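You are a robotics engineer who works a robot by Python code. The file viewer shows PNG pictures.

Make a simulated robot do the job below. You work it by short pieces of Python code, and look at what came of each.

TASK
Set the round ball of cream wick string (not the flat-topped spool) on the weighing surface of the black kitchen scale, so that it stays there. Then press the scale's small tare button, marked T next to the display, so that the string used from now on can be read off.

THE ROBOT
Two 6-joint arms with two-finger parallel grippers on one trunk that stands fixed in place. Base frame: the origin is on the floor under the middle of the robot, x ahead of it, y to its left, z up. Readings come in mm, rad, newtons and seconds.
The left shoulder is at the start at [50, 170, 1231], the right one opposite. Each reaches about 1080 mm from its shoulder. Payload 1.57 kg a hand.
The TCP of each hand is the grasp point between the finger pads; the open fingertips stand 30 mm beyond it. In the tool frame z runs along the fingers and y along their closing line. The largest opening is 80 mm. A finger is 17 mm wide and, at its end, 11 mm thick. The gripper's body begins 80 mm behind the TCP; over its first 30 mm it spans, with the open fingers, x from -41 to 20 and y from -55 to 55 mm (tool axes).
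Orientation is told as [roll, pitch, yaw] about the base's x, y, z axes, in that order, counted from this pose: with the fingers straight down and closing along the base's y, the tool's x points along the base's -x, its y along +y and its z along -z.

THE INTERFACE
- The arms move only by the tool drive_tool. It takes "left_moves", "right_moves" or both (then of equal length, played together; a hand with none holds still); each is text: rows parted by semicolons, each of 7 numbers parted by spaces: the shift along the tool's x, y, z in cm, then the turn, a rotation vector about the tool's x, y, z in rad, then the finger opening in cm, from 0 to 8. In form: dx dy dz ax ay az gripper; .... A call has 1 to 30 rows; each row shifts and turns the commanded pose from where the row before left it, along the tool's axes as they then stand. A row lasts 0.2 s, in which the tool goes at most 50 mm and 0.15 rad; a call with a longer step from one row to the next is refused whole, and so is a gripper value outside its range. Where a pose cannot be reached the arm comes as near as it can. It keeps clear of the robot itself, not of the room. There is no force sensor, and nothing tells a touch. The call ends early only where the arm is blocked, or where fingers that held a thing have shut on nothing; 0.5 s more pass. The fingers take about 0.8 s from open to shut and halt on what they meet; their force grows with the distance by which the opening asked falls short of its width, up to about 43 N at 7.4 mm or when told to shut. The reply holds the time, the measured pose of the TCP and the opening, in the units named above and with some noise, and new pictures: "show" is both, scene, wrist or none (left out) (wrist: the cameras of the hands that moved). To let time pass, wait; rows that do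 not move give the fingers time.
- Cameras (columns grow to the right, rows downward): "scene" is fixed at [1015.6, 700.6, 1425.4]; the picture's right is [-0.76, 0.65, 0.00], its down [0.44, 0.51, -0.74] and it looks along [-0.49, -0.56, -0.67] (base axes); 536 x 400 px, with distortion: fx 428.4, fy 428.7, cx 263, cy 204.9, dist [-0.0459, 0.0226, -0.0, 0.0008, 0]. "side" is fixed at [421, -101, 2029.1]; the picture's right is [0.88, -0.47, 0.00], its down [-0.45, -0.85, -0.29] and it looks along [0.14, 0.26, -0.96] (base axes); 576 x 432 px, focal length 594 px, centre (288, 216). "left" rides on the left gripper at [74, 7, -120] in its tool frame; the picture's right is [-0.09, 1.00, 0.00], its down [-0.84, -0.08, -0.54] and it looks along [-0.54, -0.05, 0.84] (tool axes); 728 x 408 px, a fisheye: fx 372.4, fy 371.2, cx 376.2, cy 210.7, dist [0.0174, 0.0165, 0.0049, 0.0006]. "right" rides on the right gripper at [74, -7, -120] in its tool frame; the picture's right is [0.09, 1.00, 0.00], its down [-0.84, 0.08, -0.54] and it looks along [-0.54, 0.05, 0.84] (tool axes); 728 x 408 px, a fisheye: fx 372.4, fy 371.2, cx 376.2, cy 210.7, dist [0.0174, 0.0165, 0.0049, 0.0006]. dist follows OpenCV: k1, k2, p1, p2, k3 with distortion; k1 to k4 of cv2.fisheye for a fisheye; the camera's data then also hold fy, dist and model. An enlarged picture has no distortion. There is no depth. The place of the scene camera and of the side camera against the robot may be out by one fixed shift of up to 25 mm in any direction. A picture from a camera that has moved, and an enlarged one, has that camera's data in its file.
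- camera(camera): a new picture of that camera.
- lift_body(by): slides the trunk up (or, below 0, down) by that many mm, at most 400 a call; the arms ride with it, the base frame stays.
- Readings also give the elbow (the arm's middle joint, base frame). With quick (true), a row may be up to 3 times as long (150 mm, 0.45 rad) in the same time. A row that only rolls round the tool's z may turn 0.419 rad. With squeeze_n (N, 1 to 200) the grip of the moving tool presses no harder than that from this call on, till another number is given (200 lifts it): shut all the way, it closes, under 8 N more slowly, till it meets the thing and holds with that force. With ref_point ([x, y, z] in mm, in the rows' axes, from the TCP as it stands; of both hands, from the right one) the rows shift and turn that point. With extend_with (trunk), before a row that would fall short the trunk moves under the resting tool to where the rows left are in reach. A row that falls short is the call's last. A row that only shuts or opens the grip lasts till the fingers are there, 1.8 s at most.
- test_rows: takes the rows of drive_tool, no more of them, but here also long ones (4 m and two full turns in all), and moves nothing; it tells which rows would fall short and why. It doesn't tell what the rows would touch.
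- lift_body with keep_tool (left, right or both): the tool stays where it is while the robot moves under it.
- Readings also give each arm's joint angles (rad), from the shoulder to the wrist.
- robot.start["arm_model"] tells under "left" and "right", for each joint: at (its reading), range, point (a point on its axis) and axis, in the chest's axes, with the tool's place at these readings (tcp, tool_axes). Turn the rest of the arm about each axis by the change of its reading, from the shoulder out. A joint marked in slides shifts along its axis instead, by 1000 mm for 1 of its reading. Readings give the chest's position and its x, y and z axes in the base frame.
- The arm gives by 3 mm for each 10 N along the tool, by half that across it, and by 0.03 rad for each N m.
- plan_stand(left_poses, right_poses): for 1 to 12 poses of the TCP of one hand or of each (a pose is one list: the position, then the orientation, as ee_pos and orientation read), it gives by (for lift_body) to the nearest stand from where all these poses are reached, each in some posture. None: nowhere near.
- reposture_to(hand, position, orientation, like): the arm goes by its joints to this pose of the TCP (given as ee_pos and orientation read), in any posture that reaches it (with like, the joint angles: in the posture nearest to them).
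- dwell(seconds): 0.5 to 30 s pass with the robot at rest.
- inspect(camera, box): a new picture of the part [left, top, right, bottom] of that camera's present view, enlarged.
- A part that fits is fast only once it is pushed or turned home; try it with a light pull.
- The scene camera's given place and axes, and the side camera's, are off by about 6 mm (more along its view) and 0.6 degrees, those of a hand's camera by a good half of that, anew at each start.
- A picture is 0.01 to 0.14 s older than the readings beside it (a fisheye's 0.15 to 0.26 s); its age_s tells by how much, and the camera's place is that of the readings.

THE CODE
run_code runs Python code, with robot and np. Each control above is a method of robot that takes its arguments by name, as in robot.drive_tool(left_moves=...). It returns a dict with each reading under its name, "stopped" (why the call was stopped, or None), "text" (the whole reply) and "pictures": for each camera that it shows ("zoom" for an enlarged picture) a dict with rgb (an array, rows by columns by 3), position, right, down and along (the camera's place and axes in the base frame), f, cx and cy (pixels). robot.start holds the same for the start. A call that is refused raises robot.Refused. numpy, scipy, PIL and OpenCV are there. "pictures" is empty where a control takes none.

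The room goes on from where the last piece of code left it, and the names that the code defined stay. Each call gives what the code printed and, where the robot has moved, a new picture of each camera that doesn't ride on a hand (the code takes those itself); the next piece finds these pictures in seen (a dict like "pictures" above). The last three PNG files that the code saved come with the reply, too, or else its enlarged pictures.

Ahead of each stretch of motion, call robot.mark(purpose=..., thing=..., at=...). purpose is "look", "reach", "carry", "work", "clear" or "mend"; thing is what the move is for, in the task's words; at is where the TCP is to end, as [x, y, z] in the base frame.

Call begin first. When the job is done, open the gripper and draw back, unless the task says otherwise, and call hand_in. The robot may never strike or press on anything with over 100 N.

Request:
begin()

```text
The code runs in /workdir/runs/start0.
time_s: 0.0
left_ee_pos: [792.9, 169.4, 1010.4]
left_orientation: [0.0, 0.0, 0.0]
left_finger_gap: 80.0
left_joint angles: [0.0, 0.0, 0.173, 0.169, 0.0, -1.569, -0.002]
left_elbow: [692.8, 171.1, 1231.2]
right_ee_pos: [652.2, -170.6, 1009.5]
right_orientation: [0.001, 0.001, -0.002]
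right_finger_gap: 80.1
right_joint angles: [0.0, 0.0, 0.099, 0.099, 0.0, -1.571, 0.0]
right_elbow: [547.7, -172.9, 1230.6]
trunk travel left (down, up): [-736.0, 234.0]
chest position: [2.7, 0.6, 1229.9]
chest axes: [[1.0, 0.0, -0.0016], [0.0, 1.0, 0.0], [0.0016, 0.0, 1.0]]
at 0 s; pictures: scene, side
```

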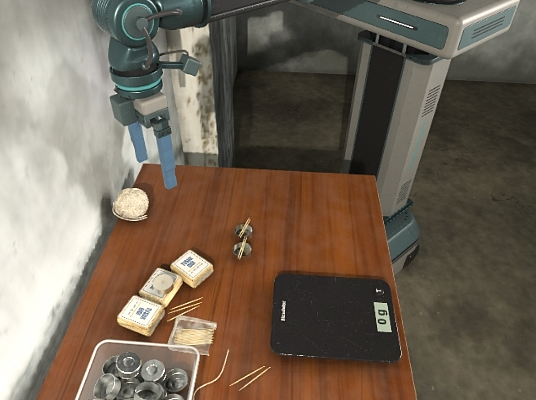

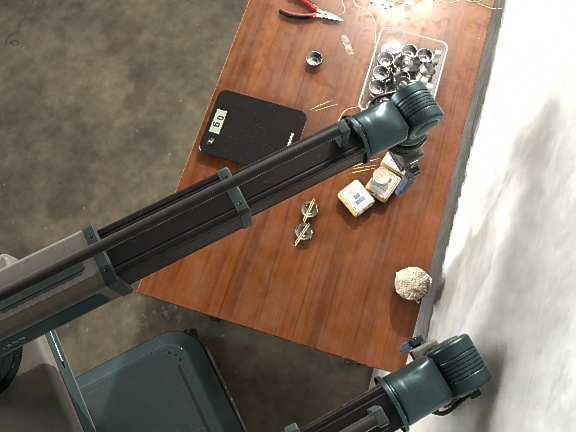

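```python
import json
from PIL import Image
s=robot.start
print({k:v for k,v in s.items() if k not in ('pictures','text')})
for k,p in s['pictures'].items(): print(k,{a:b for a,b in p.items() if a!='rgb'})
P={}
for c in ['left','right']:
    r=robot.camera(camera=c); P[c]=r['pictures'][c]; Image.fromarray(P[c]['rgb']).save(c+'.png'); print({a:b for a,b in P[c].items() if a!='rgb'})
```

```text
{'stopped': None, 'time_s': 0.0, 'left_ee_pos': [792.9, 169.4, 1010.4], 'left_orientation': [0.0, 0.0, 0.0], 'left_finger_gap': 80.0, 'left_joint angles': [0.0, 0.0, 0.173, 0.169, 0.0, -1.569, -0.002], 'left_elbow': [692.8, 171.1, 1231.2], 'right_ee_pos': [652.2, -170.6, 1009.5], 'right_orientation': [0.001, 0.001, -0.002], 'right_finger_gap': 80.1, 'right_joint angles': [0.0, 0.0, 0.099, 0.099, 0.0, -1.571, 0.0], 'right_elbow': [547.7, -172.9, 1230.6], 'trunk travel left (down, up)': [-736.0, 234.0], 'chest position': [2.7, 0.6, 1229.9], 'chest axes': [[1.0, 0.0, -0.0016], [0.0, 1.0, 0.0], [0.0016, 0.0, 1.0]], 'arm_model': {'left': {'at': [0.00017, 0.0, 0.17331, 0.16842, 0.00052, -1.56923, -0.00087], 'range': [[-1.8675, 1.8675], [0.0, 0.0], [0.0, 0.24435], [0.0, 0.24435], [-2.86234, 2.86234], [-2.00713, 2.00713], [-3.00197, 3.00197]], 'point': [[48.2, 170.0, -109.2], [48.1, 170.0, 0.8], [501.3, 170.1, 1.5], [689.7, 170.1, 1.8], [689.7, 170.1, 1.8], [789.7, 170.1, 2.0], [789.9, 170.1, -63.0]], 'axis': [[-0.0016, 0.0, 1.0], [0.0, 0.0, 0.0], [1.0, 0.0001, 0.0016], [1.0, 0.0001, 0.0016], [-1.0, -0.0001, -0.0016], [0.0001, -1.0, 0.0005], [-0.0032, 0.0005, 1.0]], 'slides': [False, False, True, True, False, False, False], 'tcp': [790.4, 170.0, -218.0], 'tool_axes': [[-1.0, 0.0007, -0.0032], [0.0007, 1.0, -0.0005], [0.0032, -0.0005, -1.0]]}, 'right': {'at': [0.0, 0.00017, 0.10001, 0.10001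, 0.0, -1.57027, 0.0], 'range': [[-1.8675, 1.8675], [0.0, 0.0], [0.0, 0.24435], [0.0, 0.24435], [-2.86234, 2.86234], [-2.00713, 2.00713], [-3.00197, 3.00197]], 'point': [[48.2, -170.0, -109.2], [48.1, -170.0, 0.8], [428.0, -170.0, 1.4], [548.0, -170.0, 1.6], [548.0, -170.0, 1.6], [648.0, -170.0, 1.7], [648.1, -170.0, -63.3]], 'axis': [[0.0016, 0.0, -1.0], [0.0, 0.0, 0.0], [1.0, 0.0, 0.0016], [1.0, 0.0, 0.0016], [1.0, 0.0, 0.0016], [0.0, -1.0, 0.0001], [0.0021, -0.0001, -1.0]], 'slides': [False, False, True, True, False, False, False], 'tcp': [648.4, -170.0, -218.3], 'tool_axes': [[-1.0, 0.0, -0.0021], [0.0, 1.0, -0.0001], [0.0021, -0.0001, -1.0]]}}}
scene {'position': array([1015.6,  700.6, 1425.4]), 'right': array([-0.7557,  0.6549,  0.    ]), 'down': array([ 0.4397,  0.5074, -0.7411]), 'along': array([-0.4853, -0.5601, -0.6714]), 'f': 428.4, 'cx': 263.0, 'cy': 204.9, 'fy': 428.7, 'dist': array([-0.0459,  0.0226, -0.    ,  0.0008,  0.    ]), 'model': 'radial', 'age_s': 0.079}
right {'position': array([ 578. , -177.2, 1129. ]), 'right': array([-0.0911,  0.9959, -0.0015]), 'down': array([0.8376, 0.0774, 0.5408]), 'along': array([ 0.5386,  0.0481, -0.8411]), 'f': 372.4, 'cx': 376.2, 'cy': 210.7, 'fy': 371.2, 'dist': array([0.0174, 0.0165, 0.0049, 0.0006]), 'model': 'fisheye', 'age_s': 0.19}
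left {'position': array([ 719.9,  177.7, 1128.1]), 'right': array([9.210e-02, 9.958e-01, 1.000e-04]), 'down': array([ 0.8371, -0.0775,  0.5415]), 'along': array([ 0.5392, -0.0498, -0.8407]), 'f': 372.4, 'cx': 376.2, 'cy': 210.7, 'fy': 371.2, 'dist': array([0.0174, 0.0165, 0.0049, 0.0006]), 'model': 'fisheye', 'age_s': 0.2}
side {'position': array([ 421. , -101. , 2029.1]), 'right': array([ 0.884 , -0.4676,  0.    ]), 'down': array([-0.4475, -0.8461, -0.2896]), 'along': array([ 0.1354,  0.256 , -0.9572]), 'f': 593.5, 'cx': 288.0, 'cy': 216.0, 'age_s': 0.077}
{'position': array([ 719.9,  177.7, 1128.1]), 'right': array([9.210e-02, 9.958e-01, 1.000e-04]), 'down': array([ 0.8371, -0.0775,  0.5415]), 'along': array([ 0.5392, -0.0498, -0.8407]), 'f': 372.4, 'cx': 376.2, 'cy': 210.7, 'fy': 371.2, 'dist': array([0.0174, 0.0165, 0.0049, 0.0006]), 'model': 'fisheye', 'age_s': 0.2}
{'position': array([ 578. , -177.2, 1129. ]), 'right': array([-0.0911,  0.9959, -0.0015]), 'down': array([0.8376, 0.0774, 0.5408]), 'along': array([ 0.5386,  0.0481, -0.8411]), 'f': 372.4, 'cx': 376.2, 'cy': 210.7, 'fy': 371.2, 'dist': array([0.0174, 0.0165, 0.0049, 0.0006]), 'model': 'fisheye', 'age_s': 0.19}
at 0 s; pictures: left.png, right.png
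```

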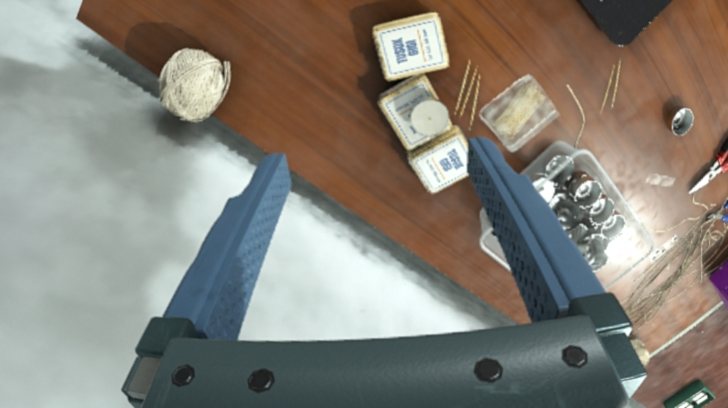

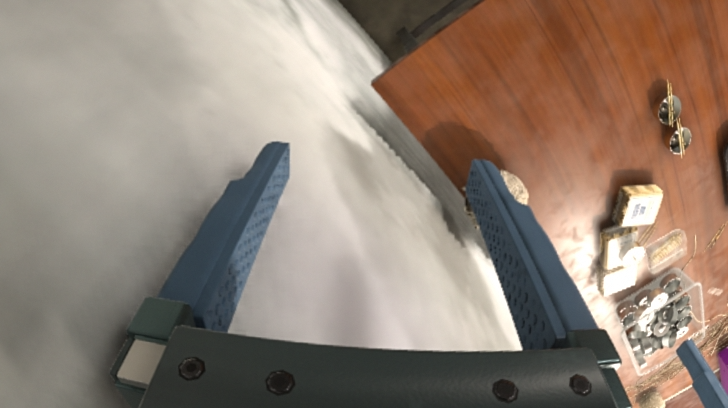

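```python
Z={}
def zoom(name,cam,box):
    r=robot.inspect(camera=cam,box=box); p=r['pictures']['zoom']; Z[name]=p
    Image.fromarray(p['rgb']).save(name+'.png'); print(name,p['rgb'].shape,{a:b for a,b in p.items() if a!='rgb'}); return p
zoom('sc_scale','scene',[260,255,420,375])
zoom('sd_scale','side',[185,80,325,185])
zoom('sc_ball','scene',[85,165,185,240])
```

```text
sc_scale (396, 536, 3) {'position': array([1015.6,  700.6, 1425.4]), 'right': array([-0.7557,  0.6549,  0.    ]), 'down': array([ 0.4397,  0.5074, -0.7411]), 'along': array([-0.4853, -0.5601, -0.6714]), 'f': 1391.8, 'cx': 15.1, 'cy': -162.9, 'age_s': 0.079}
sd_scale (432, 576, 3) {'position': array([ 421. , -101. , 2029.1]), 'right': array([ 0.884 , -0.4676,  0.    ]), 'down': array([-0.4475, -0.8461, -0.2896]), 'along': array([ 0.1354,  0.256 , -0.9572]), 'f': 2441.6, 'cx': 423.8, 'cy': 559.5, 'age_s': 0.077}
sc_ball (396, 536, 3) {'position': array([1015.6,  700.6, 1425.4]), 'right': array([-0.7557,  0.6549,  0.    ]), 'down': array([ 0.4397,  0.5074, -0.7411]), 'along': array([-0.4853, -0.5601, -0.6714]), 'f': 2243.2, 'cx': 942.8, 'cy': 210.4, 'age_s': 0.079}
at 0 s; pictures: sc_scale.png, sd_scale.png, sc_ball.png
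```

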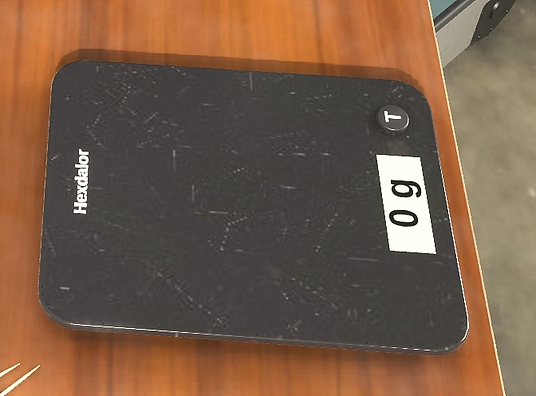

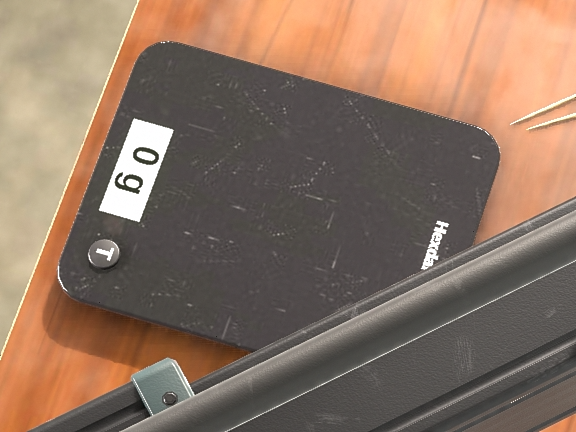

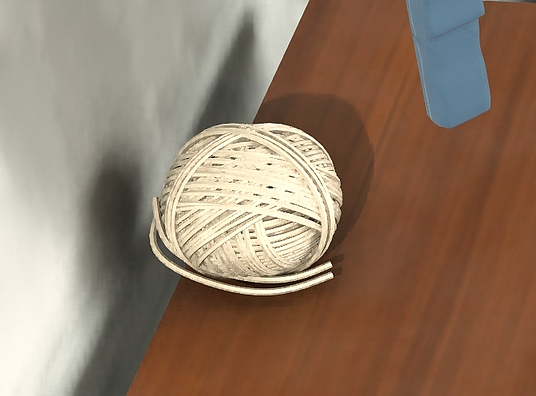

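```python
zoom('sd_ball','side',[365,248,461,320])
zoom('l_ball','left',[130,30,260,140])
zoom('sd_top','side',[300,0,576,207])
```

```text
sd_ball (432, 576, 3) {'position': array([ 421. , -101. , 2029.1]), 'right': array([ 0.884 , -0.4676,  0.    ]), 'down': array([-0.4475, -0.8461, -0.2896]), 'along': array([ 0.1354,  0.256 , -0.9572]), 'f': 3560.7, 'cx': -462.0, 'cy': -192.0, 'age_s': 0.077}
l_ball (728, 728, 3) {'position': array([ 719.9,  177.7, 1128.1]), 'right': array([9.210e-02, 9.958e-01, 1.000e-04]), 'down': array([ 0.8371, -0.0775,  0.5415]), 'along': array([ 0.5392, -0.0498, -0.8407]), 'f': 1421.9, 'cx': 1191.0, 'cy': 943.9, 'age_s': 0.2}
sd_top (432, 576, 3) {'position': array([ 421. , -101. , 2029.1]), 'right': array([ 0.884 , -0.4676,  0.    ]), 'down': array([-0.4475, -0.8461, -0.2896]), 'along': array([ 0.1354,  0.256 , -0.9572]), 'f': 1238.5, 'cx': -25.0, 'cy': 450.8, 'age_s': 0.077}
at 0 s; pictures: sd_ball.png, l_ball.png, sd_top.png
```

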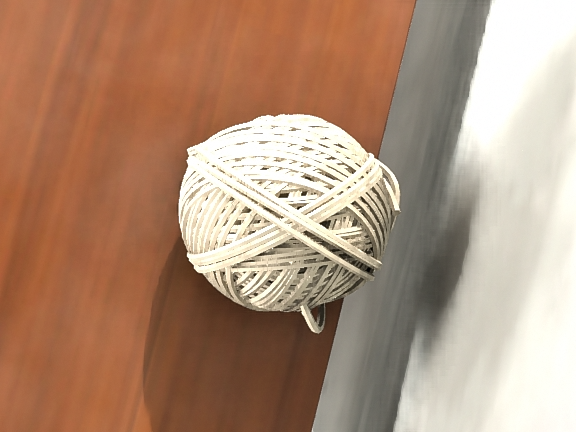

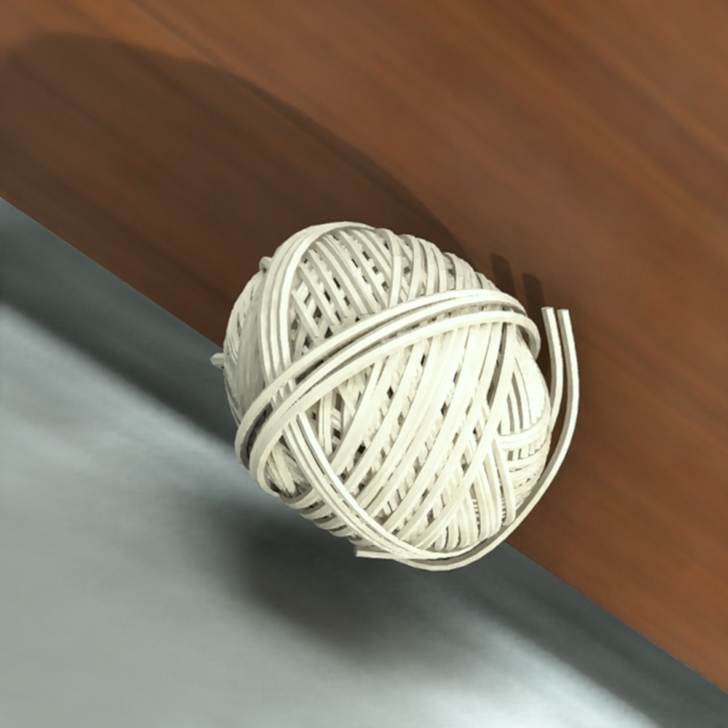

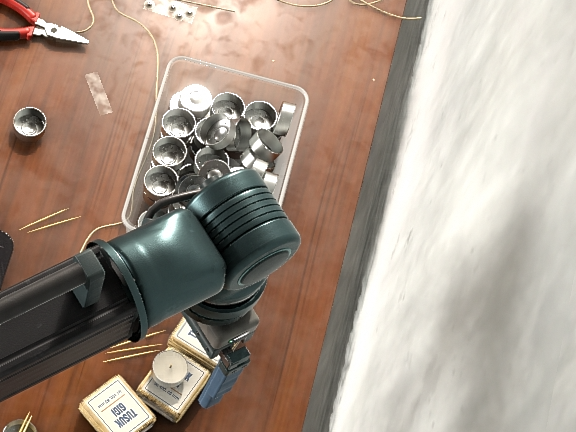

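```python
zoom('l_far','left',[560,200,728,408])
zoom('r_ball','right',[420,130,580,260])
zoom('r_far','right',[580,300,728,408])
```

```text
l_far (728, 728, 3) {'position': array([ 719.9,  177.7, 1128.1]), 'right': array([9.210e-02, 9.958e-01, 1.000e-04]), 'down': array([ 0.8371, -0.0775,  0.5415]), 'along': array([ 0.5392, -0.0498, -0.8407]), 'f': 773.3, 'cx': -413.7, 'cy': 58.1, 'age_s': 0.2}
r_ball (728, 728, 3) {'position': array([ 578. , -177.2, 1129. ]), 'right': array([-0.0911,  0.9959, -0.0015]), 'down': array([0.8376, 0.0774, 0.5408]), 'along': array([ 0.5386,  0.0481, -0.8411]), 'f': 1468.0, 'cx': -173.9, 'cy': 434.7, 'age_s': 0.19}
r_far (728, 728, 3) {'position': array([ 578. , -177.2, 1129. ]), 'right': array([-0.0911,  0.9959, -0.0015]), 'down': array([0.8376, 0.0774, 0.5408]), 'along': array([ 0.5386,  0.0481, -0.8411]), 'f': 846.9, 'cx': -522.3, 'cy': -102.6, 'age_s': 0.19}
at 0 s; pictures: l_far.png, r_ball.png, r_far.png
```

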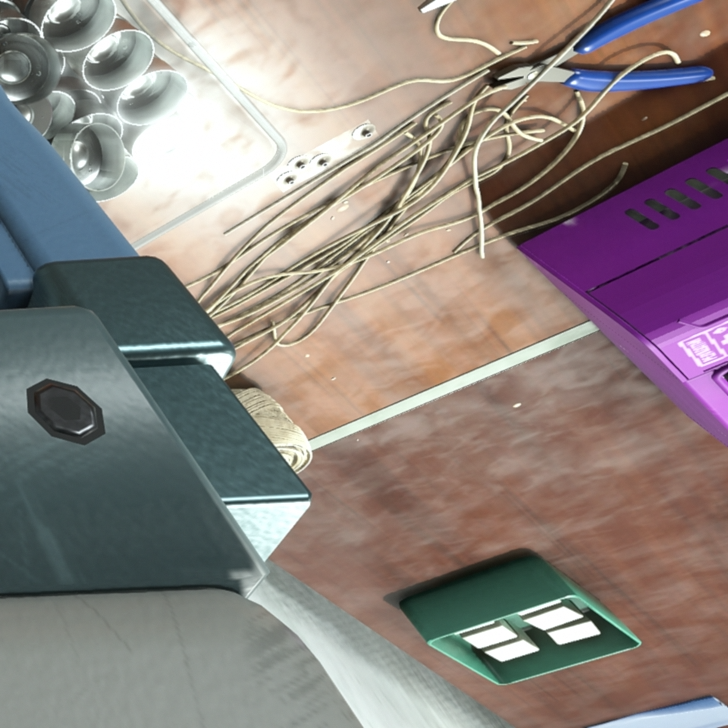

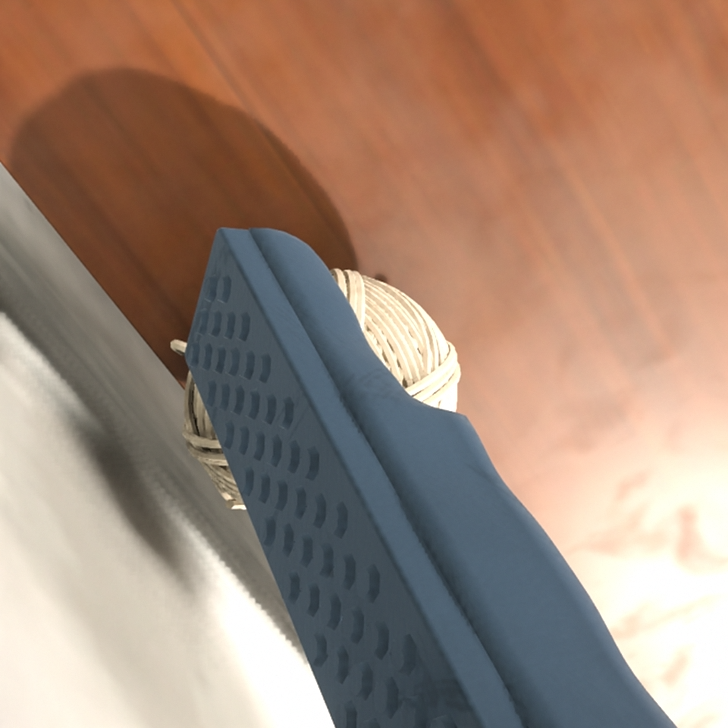

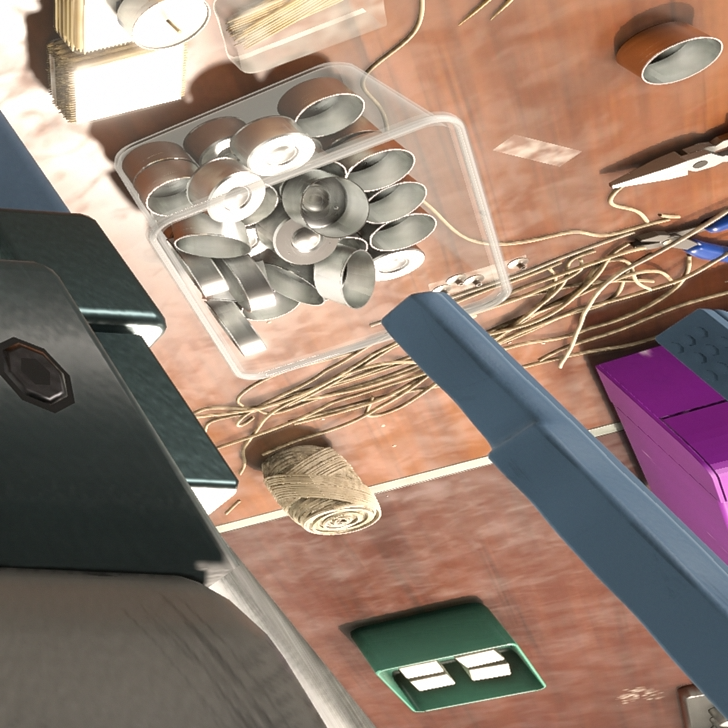

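```python
import cv2
def ray(p,u,v):
    if p.get('model')=='fisheye':
        K=np.array([[p['f'],0,p['cx']],[0,p['fy'],p['cy']],[0,0,1.]])
        x,y=cv2.fisheye.undistortPoints(np.array([[[u,v]]],float),K,np.array(p['dist'],float))[0,0]
    elif p.get('model')=='radial':
        K=np.array([[p['f'],0,p['cx']],[0,p['fy'],p['cy']],[0,0,1.]])
        x,y=cv2.undistortPoints(np.array([[[u,v]]],float),K,np.array(p['dist'],float))[0,0]
    else:
        x=(u-p['cx'])/p['f']; y=(v-p['cy'])/p['f']
    d=x*np.array(p['right'])+y*np.array(p['down'])+np.array(p['along'])
    return np.array(p['position'],float), d/np.linalg.norm(d)
def tri(*rs):
    A=np.zeros((3,3));b=np.zeros(3)
    for o,d in rs:
        M=np.eye(3)-np.outer(d,d);A+=M;b+=M@o
    x=np.linalg.solve(A,b)
    return x.round(1),[round(float(np.linalg.norm(np.cross(x-o,d))),1) for o,d in rs]
def onz(r,z):
    o,d=r; return (o+d*(z-o[2])/d[2]).round(1)
def proj(p,X):
    v=np.array(X,float)-p['position']; c=np.array([v@p['right'],v@p['down'],v@p['along']])
    if p.get('model')=='fisheye':
        K=np.array([[p['f'],0,p['cx']],[0,p['fy'],p['cy']],[0,0,1.]])
        return cv2.fisheye.projectPoints(c.reshape(1,1,3),np.zeros(3),np.zeros(3),K,np.array(p['dist'],float))[0][0,0]
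    if p.get('model')=='radial':
        K=np.array([[p['f'],0,p['cx']],[0,p['fy'],p['cy']],[0,0,1.]])
        return cv2.projectPoints(c.reshape(1,1,3),np.zeros(3),np.zeros(3),K,np.array(p['dist'],float))[0][0,0]
    return np.array([p['cx']+p['f']*c[0]/c[2],p['cy']+p['f']*c[1]/c[2]])
S=s['pictures']
b1=ray(Z['sc_ball'],251,201); b2=ray(Z['sd_ball'],286,213); b3=ray(Z['l_ball'],388,391); b4=ray(Z['r_ball'],322,398)
print('ball',tri(b1,b2),tri(b1,b3),tri(b2,b3),tri(b3,b4),tri(b1,b2,b3,b4))
B=tri(b1,b2,b3)[0]
print('diam',182*np.linalg.norm(B-b1[0])/2243.2, 208*(B-b2[0])@Z['sd_ball']['along']/3560.7,198*(B-b2[0])@Z['sd_ball']['along']/3560.7)
print('T',tri(ray(Z['sc_scale'],393.5,117),ray(Z['sd_scale'],104,253)))
for a,b in [((376,155),(141,222)),((420,156),(99,210)),((436,253),(132,119)),((389,251),(173,129))]:
    print('disp',tri(ray(Z['sc_scale'],*a),ray(Z['sd_scale'],*b)))
print('corner',tri(ray(S['scene'],143,164),ray(S['left'],77,17),ray(S['right'],372,83)),tri(ray(S['left'],77,17),ray(S['right'],372,83)))
print('corner2',tri(ray(S['scene'],375,175),ray(S['side'],138,293)))
```

```text
ball (array([766.8, -26.8, 785.1]), [6.9, 6.9]) (array([774.7,  -9.2, 799.2]), [5.7, 5.7]) (array([771.4, -23.1, 762.7]), [4.7, 4.7]) (array([776.4, -18.7, 775.9]), [2.5, 2.5]) (array([770.6, -22.3, 783.8]), [7.7, 9.4, 8.7, 3.6])
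diam 80.99664285154017 73.63586827309237 70.09568229842448
T (array([527.5, 477.4, 764.9]), [3.7, 3.7])
disp (array([554.3, 486.2, 762.1]), [3.5, 3.5])
disp (array([536.5, 503.4, 763. ]), [3.7, 3.7])
disp (array([578.5, 546.6, 760.8]), [4.2, 4.2])
disp (array([596.7, 529.6, 761.2]), [4.4, 4.4])
corner (array([ 666.1, -172.2,  753.7]), [8.7, 9.8, 2.0]) (array([ 666.6, -173.2,  739.3]), [2.0, 2.0])
corner2 (array([234. , 238.2, 748.6]), [1.5, 1.5])
at 0 s; pictures: none, as the robot has not moved
```

```python
zoom('sc_box','scene',[105,240,275,367])
zoom('l_box','left',[360,0,640,200])
zoom('sd_box','side',[280,145,424,253])
```

```text
sc_box (396, 536, 3) {'position': array([1015.6,  700.6, 1425.4]), 'right': array([-0.7557,  0.6549,  0.    ]), 'down': array([ 0.4397,  0.5074, -0.7411]), 'along': array([-0.4853, -0.5601, -0.6714]), 'f': 1315.8, 'cx': 495.1, 'cy': -107.9, 'age_s': 0.079}
l_box (728, 728, 3) {'position': array([ 719.9,  177.7, 1128.1]), 'right': array([9.210e-02, 9.958e-01, 1.000e-04]), 'down': array([ 0.8371, -0.0775,  0.5415]), 'along': array([ 0.5392, -0.0498, -0.8407]), 'f': 727.5, 'cx': 35.0, 'cy': 652.0, 'age_s': 0.2}
sd_box (432, 576, 3) {'position': array([ 421. , -101. , 2029.1]), 'right': array([ 0.884 , -0.4676,  0.    ]), 'down': array([-0.4475, -0.8461, -0.2896]), 'along': array([ 0.1354,  0.256 , -0.9572]), 'f': 2373.8, 'cx': 32.0, 'cy': 284.0, 'age_s': 0.077}
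at 0 s; pictures: sc_box.png, l_box.png, sd_box.png
```

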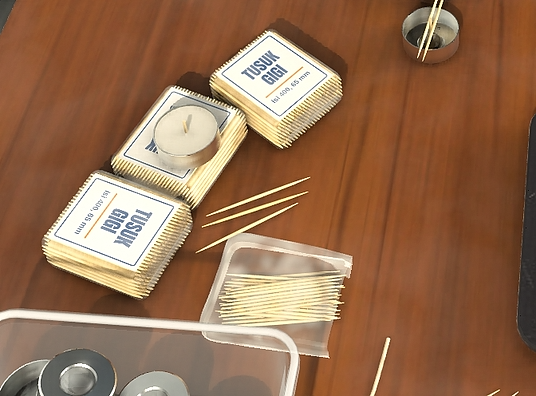

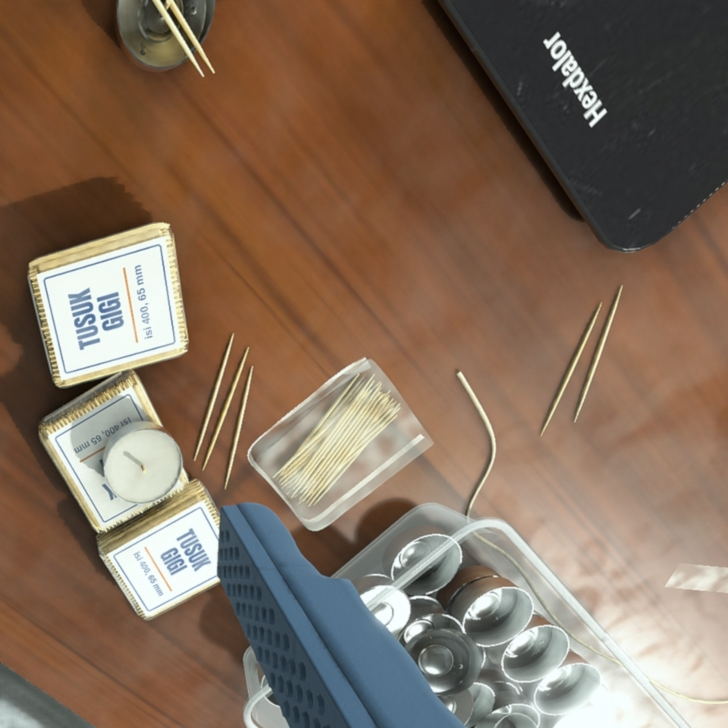

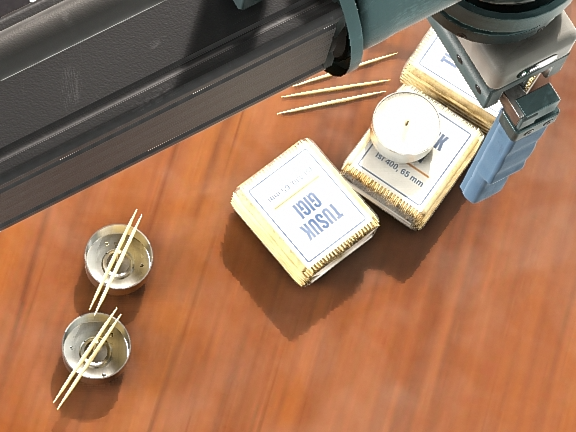

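```python
zoom('r_box','right',[580,60,728,300])
zoom('sc_low','scene',[180,300,314,400])
zoom('sd_up','side',[265,0,425,120])
```

```text
r_box (728, 728, 3) {'position': array([ 578. , -177.2, 1129. ]), 'right': array([-0.0911,  0.9959, -0.0015]), 'down': array([0.8376, 0.0774, 0.5408]), 'along': array([ 0.5386,  0.0481, -0.8411]), 'f': 771.9, 'cx': -410.7, 'cy': 464.7, 'age_s': 0.19}
sc_low (396, 536, 3) {'position': array([1015.6,  700.6, 1425.4]), 'right': array([-0.7557,  0.6549,  0.    ]), 'down': array([ 0.4397,  0.5074, -0.7411]), 'along': array([-0.4853, -0.5601, -0.6714]), 'f': 1665.6, 'cx': 331.2, 'cy': -370.4, 'age_s': 0.079}
sd_up (432, 576, 3) {'position': array([ 421. , -101. , 2029.1]), 'right': array([ 0.884 , -0.4676,  0.    ]), 'down': array([-0.4475, -0.8461, -0.2896]), 'along': array([ 0.1354,  0.256 , -0.9572]), 'f': 2136.4, 'cx': 82.8, 'cy': 777.6, 'age_s': 0.077}
at 0 s; pictures: r_box.png, sc_low.png, sd_up.png
```

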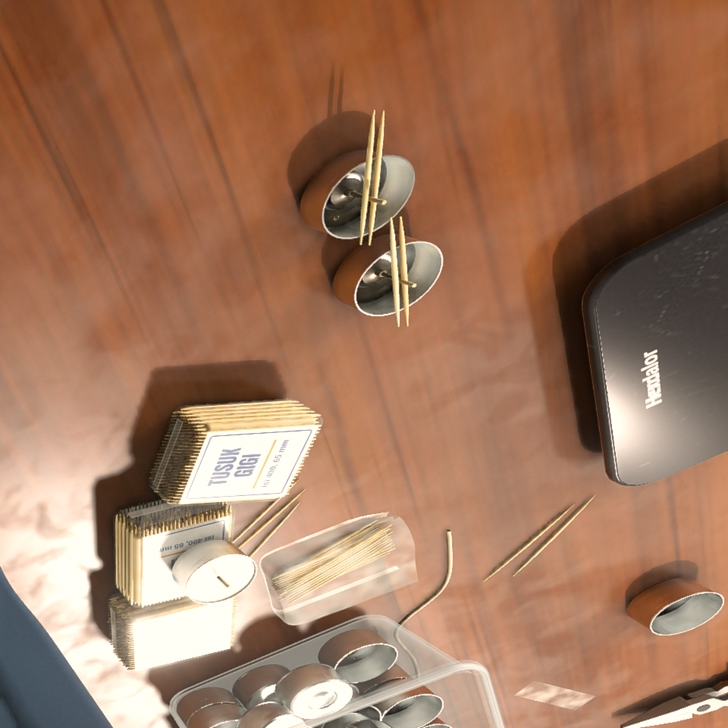

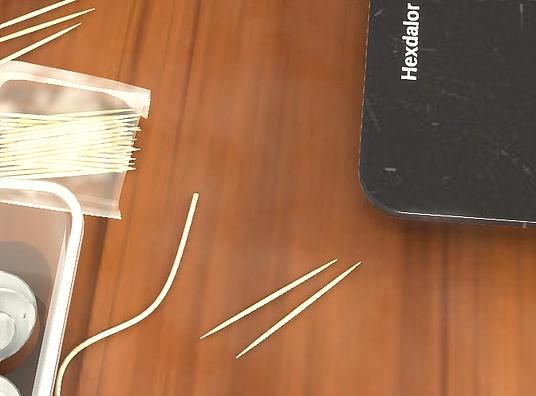

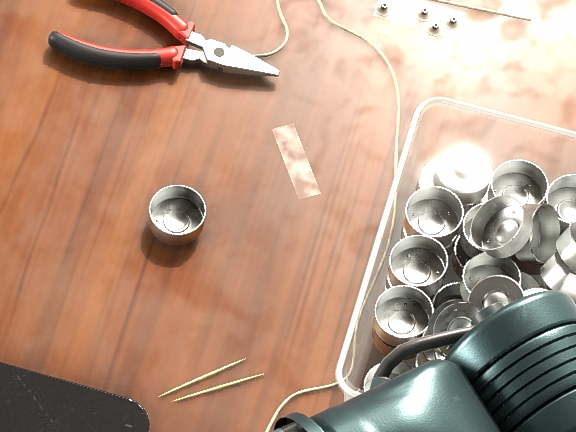

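```python
zoom('sc_c','scene',[110,140,200,207])
zoom('l_c','left',[50,0,130,60])
zoom('r_c','right',[335,50,415,120])
```

```text
sc_c (396, 536, 3) {'position': array([1015.6,  700.6, 1425.4]), 'right': array([-0.7557,  0.6549,  0.    ]), 'down': array([ 0.4397,  0.5074, -0.7411]), 'along': array([-0.4853, -0.5601, -0.6714]), 'f': 2514.1, 'cx': 905.4, 'cy': 383.1, 'age_s': 0.079}
l_c (728, 728, 3) {'position': array([ 719.9,  177.7, 1128.1]), 'right': array([9.210e-02, 9.958e-01, 1.000e-04]), 'down': array([ 0.8371, -0.0775,  0.5415]), 'along': array([ 0.5392, -0.0498, -0.8407]), 'f': 1448.4, 'cx': 1908.2, 'cy': 1344.6, 'age_s': 0.2}
r_c (728, 728, 3) {'position': array([ 578. , -177.2, 1129. ]), 'right': array([-0.0911,  0.9959, -0.0015]), 'down': array([0.8376, 0.0774, 0.5408]), 'along': array([ 0.5386,  0.0481, -0.8411]), 'f': 2715.7, 'cx': 373.0, 'cy': 1329.1, 'age_s': 0.19}
at 0 s; pictures: sc_c.png, l_c.png, r_c.png
```

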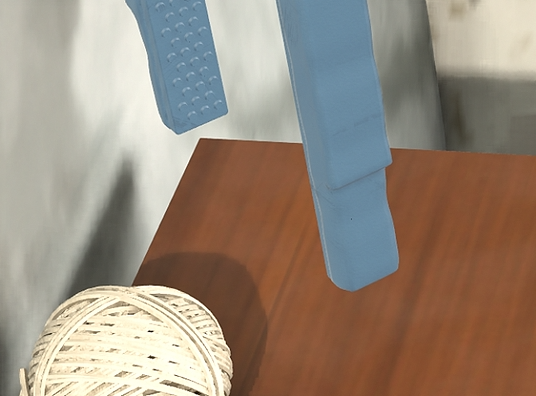

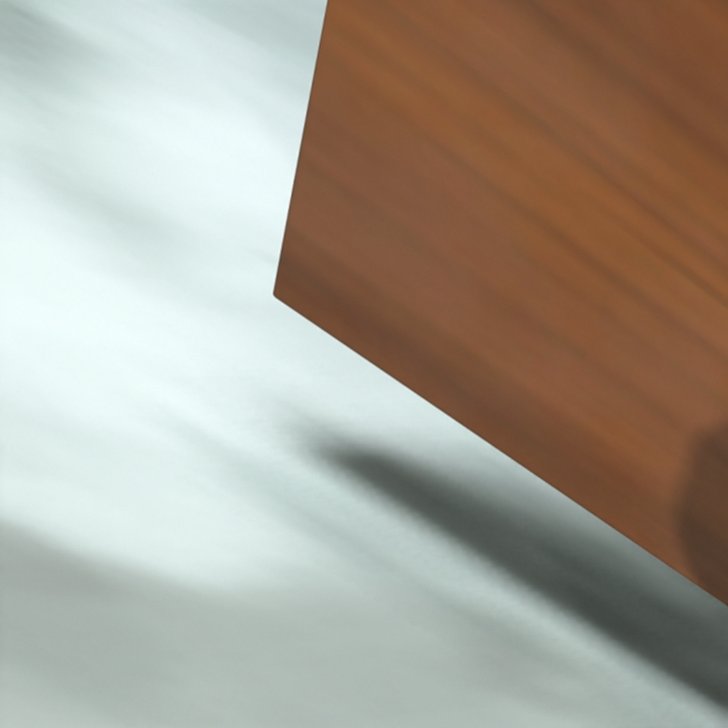

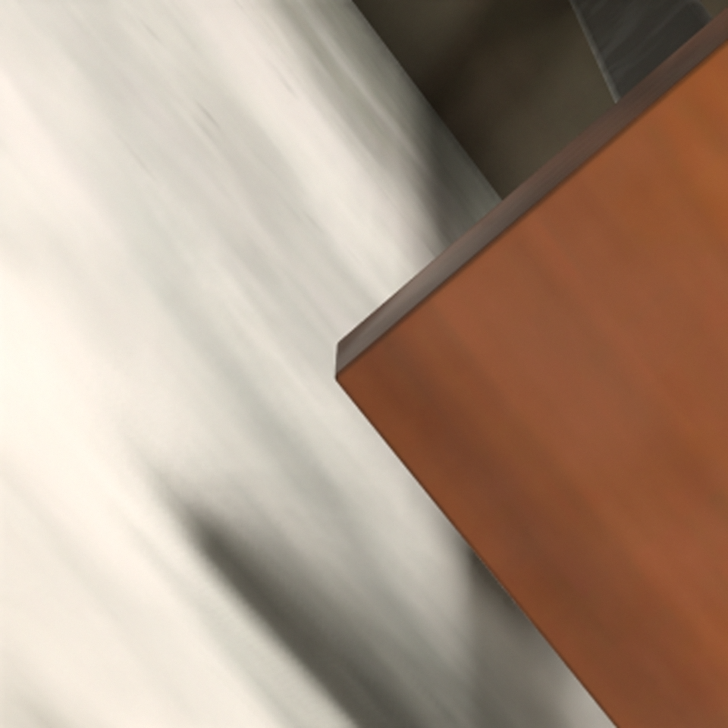

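```python
from scipy.spatial.transform import Rotation as Rot
from scipy.optimize import least_squares
for k in S: Z['S_'+k]=S[k]
def camof(n):
    return {'sc':'scene','sd':'side','l':'left','r':'right'}[n.split('_')[0]] if not n.startswith('S_') else n[2:]
obs={
'A1':[('sc_low',337,259),('l_box',601,302),('r_box',574,504),('sd_up',172,401)],
'A2':[('sc_low',201,338),('l_box',541,435),('r_box',484,581),('sd_up',264,375)],
'B1':[('sc_low',361,262),('l_box',622,285),('r_box',594,495),('sd_up',158,397)],
'B2':[('sc_low',236,358),('l_box',575,422),('r_box',514,575),('sd_up',246,359)],
'str':[('sc_low',196,194),('l_box',459,372),('r_box',448,530)],
'C1':[('sc_box',310,178),('l_box',233,333),('sd_box',277,114)],
'C2':[('sc_box',206,215),('l_box',194,461),('sd_box',386,92)],
'D1':[('sc_box',308,192),('l_box',248,347),('sd_box',281,97)],
'D2':[('sc_box',201,227),('l_box',203,470),('sd_box',391,80)],
'E1':[('sc_box',298,203),('l_box',252,366),('sd_box',292,86)],
'E2':[('sc_box',195,253),('l_box',225,489),('sd_box',398,53)],
'F1':[('l_box',203,76),('r_box',398,327),('sd_box',141,214)],
'F2':[('l_box',214,73),('r_box',408,327),('sd_box',137,209)],
'G1':[('r_box',375,110),('sd_box',57,410)],
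'G2':[('r_box',384,110),('sd_box',54,403)],
'corner':[('sc_c',200,138),('l_c',273,294),('r_c',336,377)],
'corner2':[('S_scene',375,175),('S_side',138,293)],
'T':[('sc_scale',393.5,117),('sd_scale',104,253)],
'd1':[('sc_scale',376,155),('sd_scale',141,222)],
'd2':[('sc_scale',420,156),('sd_scale',99,210)],
'd3':[('sc_scale',436,253),('sd_scale',132,119)],
'd4':[('sc_scale',389,251),('sd_scale',173,129)],
'e1':[('sc_ball',331,264),('l_ball',548,308)],
'e2':[('sc_ball',332,275),('l_ball',565,310)],
'e3':[('sc_ball',155,198),('l_ball',357,551),('sd_ball',398,210)],
}
cams=['scene','side','left','right']
names=list(obs)
tablepts=['A1','A2','B1','B2','C1','C2','D1','D2','E1','E2']
def corr(p,c):
    R=Rot.from_rotvec(c[3:]).as_matrix(); q=dict(p)
    q['position']=np.array(p['position'])+c[:3]
    for k in ['right','down','along']: q[k]=R@np.array(p[k])
    return q
X0=np.array([tri(*[ray(Z[n],u,v) for n,u,v in obs[k]])[0] for k in names])
def res(x,show=False):
    C=dict(zip(cams,x[:24].reshape(4,6))); sh=x[24:27]; zt=x[27]; X=x[28:].reshape(-1,3); r=[]
    for k,Xi in zip(names,X):
        for n,u,v in obs[k]:
            e=proj(corr(Z[n],C[camof(n)]),Xi)-[u,v]; r+=list(e/(1.0 if not k.startswith('e') else 2.5))
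            if show and np.abs(e).max()>1.5: print(k,n,e.round(1))
        if k in tablepts: r.append((Xi[2]-zt-1)/0.3)
        if k.startswith('corner'): r.append((Xi[2]-zt)/0.5)
    for c in cams:
        if c in('scene','side'): r+=list((C[c][:3]-sh)/5)+list(C[c][3:]/0.007)
        else: r+=list(C[c][:3]/2.2)+list(C[c][3:]/0.004)
    r+=list(sh/12)
    return np.array(r)
sol=least_squares(res,np.r_[np.zeros(27),745,X0.ravel()],x_scale='jac')
res(sol.x,True)
C=dict(zip(cams,sol.x[:24].reshape(4,6)))
for c in cams: print(c,C[c][:3].round(1),np.degrees(C[c][3:]).round(2))
print('shift',sol.x[24:27],'table',sol.x[27],'cost',sol.cost)
XX=dict(zip(names,sol.x[28:].reshape(-1,3)))
cov=np.linalg.inv(sol.jac.T@sol.jac); sd=np.sqrt(np.diag(cov))[28:].reshape(-1,3)
for k,e in zip(names,sd): print(k,XX[k].round(1),e.round(1))
print([np.linalg.norm(XX[a+'1']-XX[a+'2']).round(1) for a in 'ABCDE'])
def cz(n): return corr(Z[n],C[camof(n)])
print(tri(ray(cz('sc_ball'),251,201),ray(cz('sd_ball'),286,213),ray(cz('l_ball'),388,391),ray(cz('r_ball'),322,398)))
```

```text
scene [  7.    0.1 -14.8] [ 0.44  0.11 -0.1 ]
side [  8.7   2.  -10.9] [ 0.15 -0.35 -0.16]
left [ 1.3 -0.   0.8] [ 0.07 -0.04  0.16]
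right [-1.6 -0.  -0.4] [-0.15  0.21  0.03]
shift [  7.25517786   0.98687694 -11.82809761] table 738.3889282759701 cost 14.146500959065543
A1 [794.6 448.6 739.4] [2.2 2.9 2.8]
A2 [858.4 437.7 739.4] [2.4 2.8 2.8]
B1 [787.7 456.  739.3] [2.2 2.9 2.8]
B2 [852.7 453.6 739.4] [2.4 2.9 2.8]
str [821.4 386.3 739.4] [2.2 2.6 2.8]
C1 [792.7 270.7 739.3] [2.1 2.2 2.8]
C2 [855.4 252.9 739.5] [2.2 2.1 2.8]
D1 [799.8 278.6 739.4] [2.1 2.2 2.8]
D2 [861.6 258.  739.4] [2.3 2.1 2.8]
E1 [809.  281.3 739.4] [2.1 2.2 2.8]
E2 [873.6 270.7 739.4] [2.3 2.2 2.8]
F1 [691.2 249.5 754.2] [1.9 2.1 2.6]
F2 [690.5 253.5 755.1] [1.9 2.1 2.6]
G1 [595.6 171.9 755.2] [1.9 2.1 2.8]
G2 [595.5 176.1 755.1] [1.9 2.1 2.8]
corner [ 668.1 -175.4  738.4] [1.9 2.  2.8]
corner2 [249.5 246.7 738.4] [3.5 3.  2.9]
T [542.9 484.3 758.5] [2.3 3.1 3. ]
d1 [569.6 493.  756.1] [2.2 3.1 3. ]
d2 [552.  510.  757.2] [2.3 3.2 3. ]
d3 [594.  552.6 756.2] [2.3 3.4 3. ]
d4 [611.9 535.8 756.4] [2.3 3.3 3. ]
e1 [764.9  16.  751.2] [2.  2.  3.5]
e2 [766.2  18.3 747.1] [2.  2.  3.5]
e3 [811.5 -37.4 779.8] [2.1 1.9 2.9]
[np.float64(64.7), np.float64(65.0), np.float64(65.2), np.float64(65.1), np.float64(65.5)]
(array([778. , -19.2, 771.3]), [0.9, 0.4, 1.1, 0.5])
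at 0 s; pictures: none, as the robot has not moved
```

```python
for rows in ["0 0 1 0 0 0 8","0 0 3 0 0 0 8","0 0 5 0 0 0 8;0 0 5 0 0 0 8","0 0 23 0 0 0 8","1.5 -19 0 0 0 0.78 8"]:
    try: print(rows,'->',robot.test_rows(left_moves=rows)['text'])
    except Exception as e: print(rows,'ERR',e)
for pose in [[778,-19,775,0,0,-0.78],[650,470,795,0,0,0],[543,484,788,0,0,0]]:
    try: print(pose,robot.plan_stand(left_poses=[pose])['text'])
    except Exception as e: print('ERR',e)
n=np.array([418.6,-422.1,0]);n/=np.linalg.norm(n);t=np.array([-n[1],n[0],0])
w=tri(ray(cz('sc_ball'),115,205),ray(cz('sd_ball'),447,250),ray(cz('l_ball'),320,575),ray(cz('r_ball'),135,495));print('wall blot',w,w[0]@n,'edge',XX['corner']@n)
w=tri(ray(cz('sc_c'),128,165),ray(cz('l_c'),330,452),ray(cz('r_c'),200,520));print('wall streak',w,w[0]@n)
B=np.array([778,-19.2,771.3]);print(B@n)
```

```text
0 0 1 0 0 0 8 -> left hand would fall short: row 1 (row 1: the arm can't take that pose from this posture; short by 10.0 mm and 0.0 rad; no clear posture reaches the last pose from here; with extend_with the robot looks for a place from which the rows are in reach)
0 0 3 0 0 0 8 -> left hand would fall short: row 1 (row 1: the arm can't take that pose from this posture; short by 30.0 mm and 0.0 rad; no clear posture reaches the last pose from here; with extend_with the robot looks for a place from which the rows are in reach)
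0 0 5 0 0 0 8;0 0 5 0 0 0 8 -> left hand would fall short: row 1, 2 (row 1: the arm can't take that pose from this posture; short by 49.0 mm and 0.0 rad; the last pose is in reach with the trunk moved by -100.0 mm; with extend_with the robot looks for a place from which the rows are in reach)
0 0 23 0 0 0 8 -> left hand would fall short: row 1 (row 1: the arm can't take that pose from this posture; short by 229.0 mm and 0.0 rad; no clear posture reaches the last pose from here; with extend_with the robot looks for a place from which the rows are in reach)
1.5 -19 0 0 0 0.78 8 -> every row is in reach
[778, -19, 775, 0, 0, -0.78] by: None
[650, 470, 795, 0, 0, 0] by: None
[543, 484, 788, 0, 0, 0] by: None
wall blot (array([821.9, -59.8, 764.5]), [1.5, 3.4, 1.2, 2.7]) 621.2071764643931 edge 595.0397875976346
wall streak (array([ 695.2, -194.4,  725.5]), [0.9, 1.0, 1.9]) 627.5624864503238
561.4668857903021
at 0 s; pictures: scene, side
```

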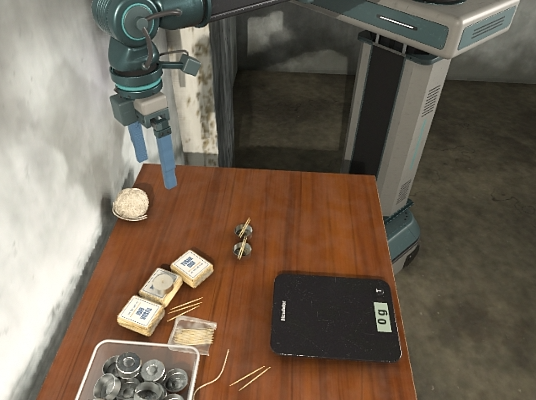

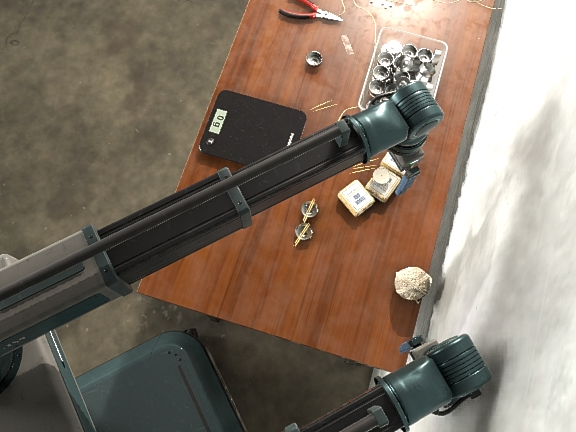

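```python
polys={
'sc_ball':[(250,123),(280,124),(305,133),(325,152),(338,177),(343,200),(338,228),(326,252),(332,263),(333,278),(300,291),(262,296),(220,290),(180,275),(155,253),(149,232),(153,198),(160,196),(168,172),(185,146),(208,128),(228,123)],
'sd_ball':[(290,114),(320,118),(345,130),(365,152),(390,170),(400,195),(400,212),(392,235),(382,265),(374,280),(345,297),(326,305),(325,330),(316,334),(300,311),(270,311),(240,304),(215,288),(195,268),(186,252),(178,215),(181,185),(188,150),(225,129),(258,117)],
'l_ball':[(345,222),(380,228),(420,236),(460,256),(495,285),(520,303),(545,306),(569,309),(580,370),(577,420),(555,480),(520,530),(480,560),(440,572),(400,565),(356,557),(352,544),(320,530),(280,500),(250,475),(234,440),(224,380),(211,360),(222,350),(232,305),(260,260),(290,237),(315,225)]}
g=np.mgrid[-55:55.1:1,-55:55.1:1,-34:45:1].reshape(3,-1).T+B
keep=np.ones(len(g),bool)
for k,pl in polys.items():
    p=cz(k); m=np.zeros(p['rgb'].shape[:2],np.uint8); cv2.fillPoly(m,[np.array(pl,np.int32)],1)
    v=g-p['position']; d=v@p['along']; u=(p['cx']+p['f']*(v@p['right'])/d).round().astype(int); w=(p['cy']+p['f']*(v@p['down'])/d).round().astype(int)
    ok=(u>=0)&(w>=0)&(u<m.shape[1])&(w<m.shape[0]); kk=np.zeros(len(g),bool); kk[ok]=m[w[ok],u[ok]]>0; keep&=kk
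H=g[keep]-B
print(H[:,2].min(),H[:,2].max())
for a in range(0,180,10):
    d=np.array([np.cos(np.radians(a)),np.sin(np.radians(a)),0]); e=np.array([-d[1],d[0],0])
    h=H[(np.abs(H@e)<10)&(H[:,2]>-22)]@d
    print(a,h.min().round(1),h.max().round(1),(h.max()-h.min()).round(1))
zoom('sd_rw','side',[370,300,546,432])
zoom('sc_hand','scene',[0,0,268,200])
zoom('sd_base','side',[60,270,400,432])
```

```text
-34.0 44.0
0 -37.0 43.0 80.0
10 -37.0 42.0 79.0
20 -36.3 40.3 76.6
30 -36.3 39.2 75.5
40 -36.0 38.3 74.2
50 -35.5 37.9 73.4
60 -39.8 37.8 77.6
70 -42.3 37.9 80.2
80 -42.3 37.9 80.2
90 -41.0 38.0 79.0
100 -38.9 39.2 78.0
110 -39.5 40.1 79.5
120 -40.4 41.4 81.9
130 -41.1 41.5 82.6
140 -42.7 40.4 83.1
150 -44.1 37.7 81.9
160 -44.3 36.4 80.7
170 -43.9 36.6 80.5
sd_rw (432, 576, 3) {'position': array([ 421. , -101. , 2029.1]), 'right': array([ 0.884 , -0.4676,  0.    ]), 'down': array([-0.4475, -0.8461, -0.2896]), 'along': array([ 0.1354,  0.256 , -0.9572]), 'f': 1942.2, 'cx': -268.4, 'cy': -274.9, 'age_s': 0.077}
sc_hand (396, 536, 3) {'position': array([1015.6,  700.6, 1425.4]), 'right': array([-0.7557,  0.6549,  0.    ]), 'down': array([ 0.4397,  0.5074, -0.7411]), 'along': array([-0.4853, -0.5601, -0.6714]), 'f': 830.0, 'cx': 523.5, 'cy': 405.0, 'age_s': 0.079}
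sd_base (432, 576, 3) {'position': array([ 421. , -101. , 2029.1]), 'right': array([ 0.884 , -0.4676,  0.    ]), 'down': array([-0.4475, -0.8461, -0.2896]), 'along': array([ 0.1354,  0.256 , -0.9572]), 'f': 1005.4, 'cx': 386.3, 'cy': 66.1, 'age_s': 0.077}
at 0 s; pictures: sd_rw.png, sc_hand.png, sd_base.png
```

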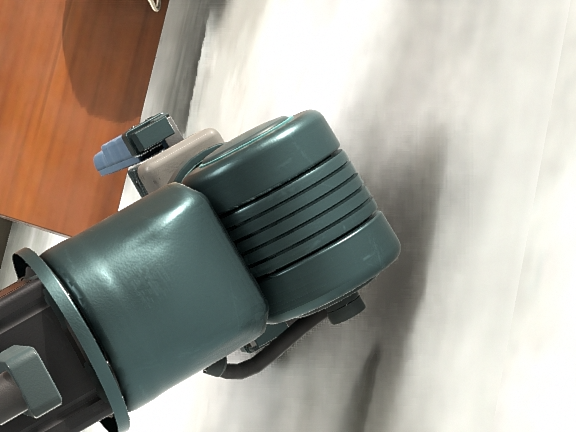

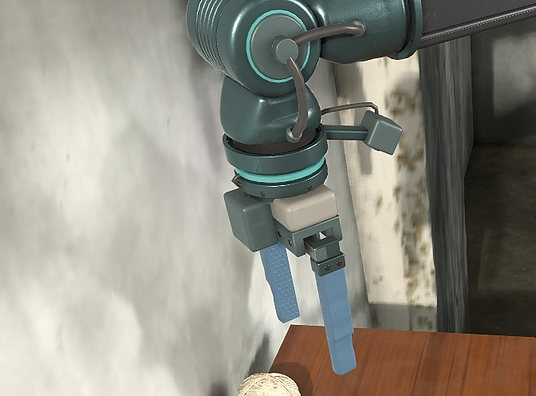

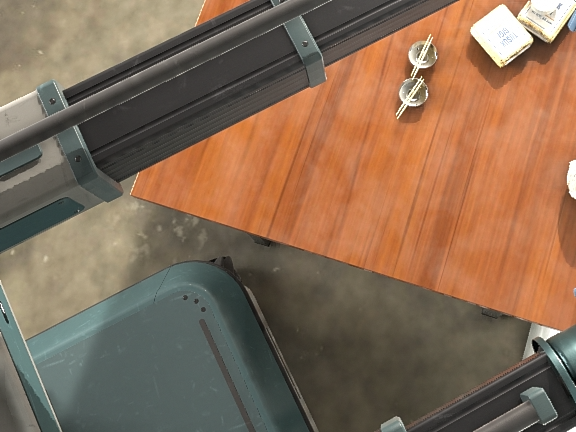

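```python
R0=np.diag([-1.,1,-1])
def Rof(o): return Rot.from_euler('xyz',o).as_matrix()@R0
def ease(N):
    u=np.arange(1,N+1)/N; return 0.5*(3*u**2-2*u**3)+0.5*(10*u**3-15*u**4+6*u**5)
def mkrows(p0,Ra,p1,Rb,N,grip):
    p0=np.array(p0,float);p1=np.array(p1,float)
    rv=Rot.from_matrix(Ra.T@Rb).as_rotvec(); rows=[];p=p0;R=Ra
    gs=grip if hasattr(grip,'__len__') else [grip]*N
    for sv,gv in zip(ease(N),gs):
        pn=p0+(p1-p0)*sv; Rn=Ra@Rot.from_rotvec(rv*sv).as_matrix()
        d=R.T@(pn-p)/10; a=Rot.from_matrix(R.T@Rn).as_rotvec()
        rows.append(' '.join('%.4f'%x for x in [*d,*a,gv])); p=pn;R=Rn
    return ';'.join(rows)
Rg=Rof([0,-0.2,-0.785]); G=B+1.0*t-10*Rg[:,2]; print(G,Rg.round(3))
Lrows=mkrows(s['left_ee_pos'],Rof(s['left_orientation']),[G[0],G[1],s['left_ee_pos'][2]],Rg,10,8)
Rrows=mkrows(s['right_ee_pos'],Rof(s['right_orientation']),[520,-170.6,s['right_ee_pos'][2]],Rof(s['right_orientation']),10,8)
print(Lrows); print(robot.test_rows(left_moves=Lrows,right_moves=Rrows)['text'])
```

```text
[777.30468091 -17.09159829 781.10066578] [[-0.693  0.707  0.141]
 [ 0.693  0.707 -0.14 ]
 [-0.199  0.    -0.98 ]]
0.0285 -0.3409 0.0000 0.0014 -0.0035 0.0143 8.0000;0.0810 -1.1702 0.0014 0.0049 -0.0119 0.0490 8.0000;0.0409 -2.0316 0.0113 0.0085 -0.0206 0.0849 8.0000;-0.1754 -2.7110 0.0395 0.0114 -0.0275 0.1136 8.0000;-0.5463 -3.0431 0.0902 0.0130 -0.0313 0.1293 8.0000;-0.9303 -2.9459 0.1523 0.0130 -0.0313 0.1293 8.0000;-1.1387 -2.4589 0.1972 0.0114 -0.0275 0.1136 8.0000;-1.0498 -1.7290 0.1941 0.0085 -0.0206 0.0849 8.0000;-0.6859 -0.9421 0.1336 0.0049 -0.0119 0.0490 8.0000;-0.2128 -0.2644 0.0427 0.0014 -0.0035 0.0143 8.0000
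left hand would fall short: row 6 (row 6: the arm can't take that pose from this posture; short by 11.0 mm and 0.052 rad; no clear posture reaches the last pose from here; it does with the tool turned by [0.192, 0.192, 0.0] rad about the base axes; with extend_with the robot looks for a place from which the rows are in reach)
at 0 s; pictures: scene, side
```

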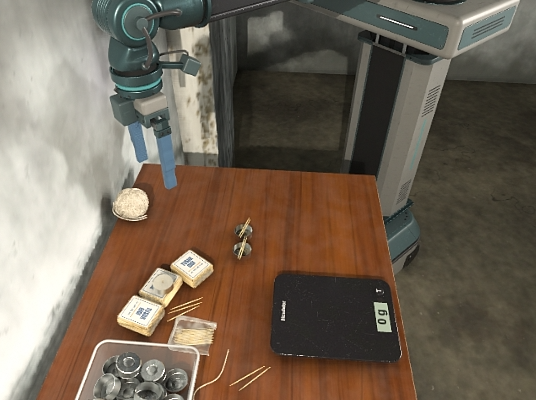

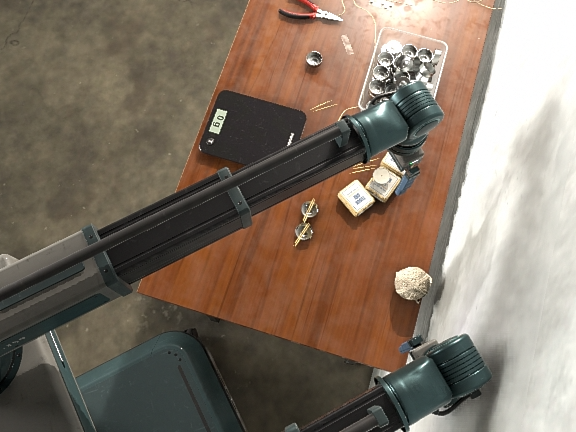

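```python
def mkrows(p0,Ra,xy,Rb,N,grip):
    p0=np.array(p0,float);p1=np.array([xy[0],xy[1],p0[2]],float)
    rv=Rot.from_matrix(Ra.T@Rb).as_rotvec(); rows=[];p=p0;R=Ra
    gs=grip if hasattr(grip,'__len__') else [grip]*N
    for sv,gv in zip(ease(N),gs):
        pn=p0+(p1-p0)*sv; Rn=Ra@Rot.from_rotvec(rv*sv).as_matrix()
        pn[2]=p0[2]+220*(Rn[2,2]-Ra[2,2])
        d=R.T@(pn-p)/10; a=Rot.from_matrix(R.T@Rn).as_rotvec()
        rows.append(' '.join('%.4f'%x for x in [*d,*a,gv])); p=pn;R=Rn
    return ';'.join(rows)
Rrows=mkrows(s['right_ee_pos'],Rof(s['right_orientation']),[520,-170.6],Rof(s['right_orientation']),10,8)
for tilt in [0.2,0.15,0.1,0]:
    Rg=Rof([0,-tilt,-0.785]); G=B+1.0*t-10*Rg[:,2]
    Lrows=mkrows(s['left_ee_pos'],Rof(s['left_orientation']),G,Rg,10,8)
    print(tilt,robot.test_rows(left_moves=Lrows,right_moves=Rrows)['text'])
print(robot.test_rows(right_moves=Rrows)['text'])
```

```text
0.2 every row is in reach
0.15 every row is in reach
0.1 every row is in reach
0 every row is in reach
every row is in reach
at 0 s; pictures: scene, side
```

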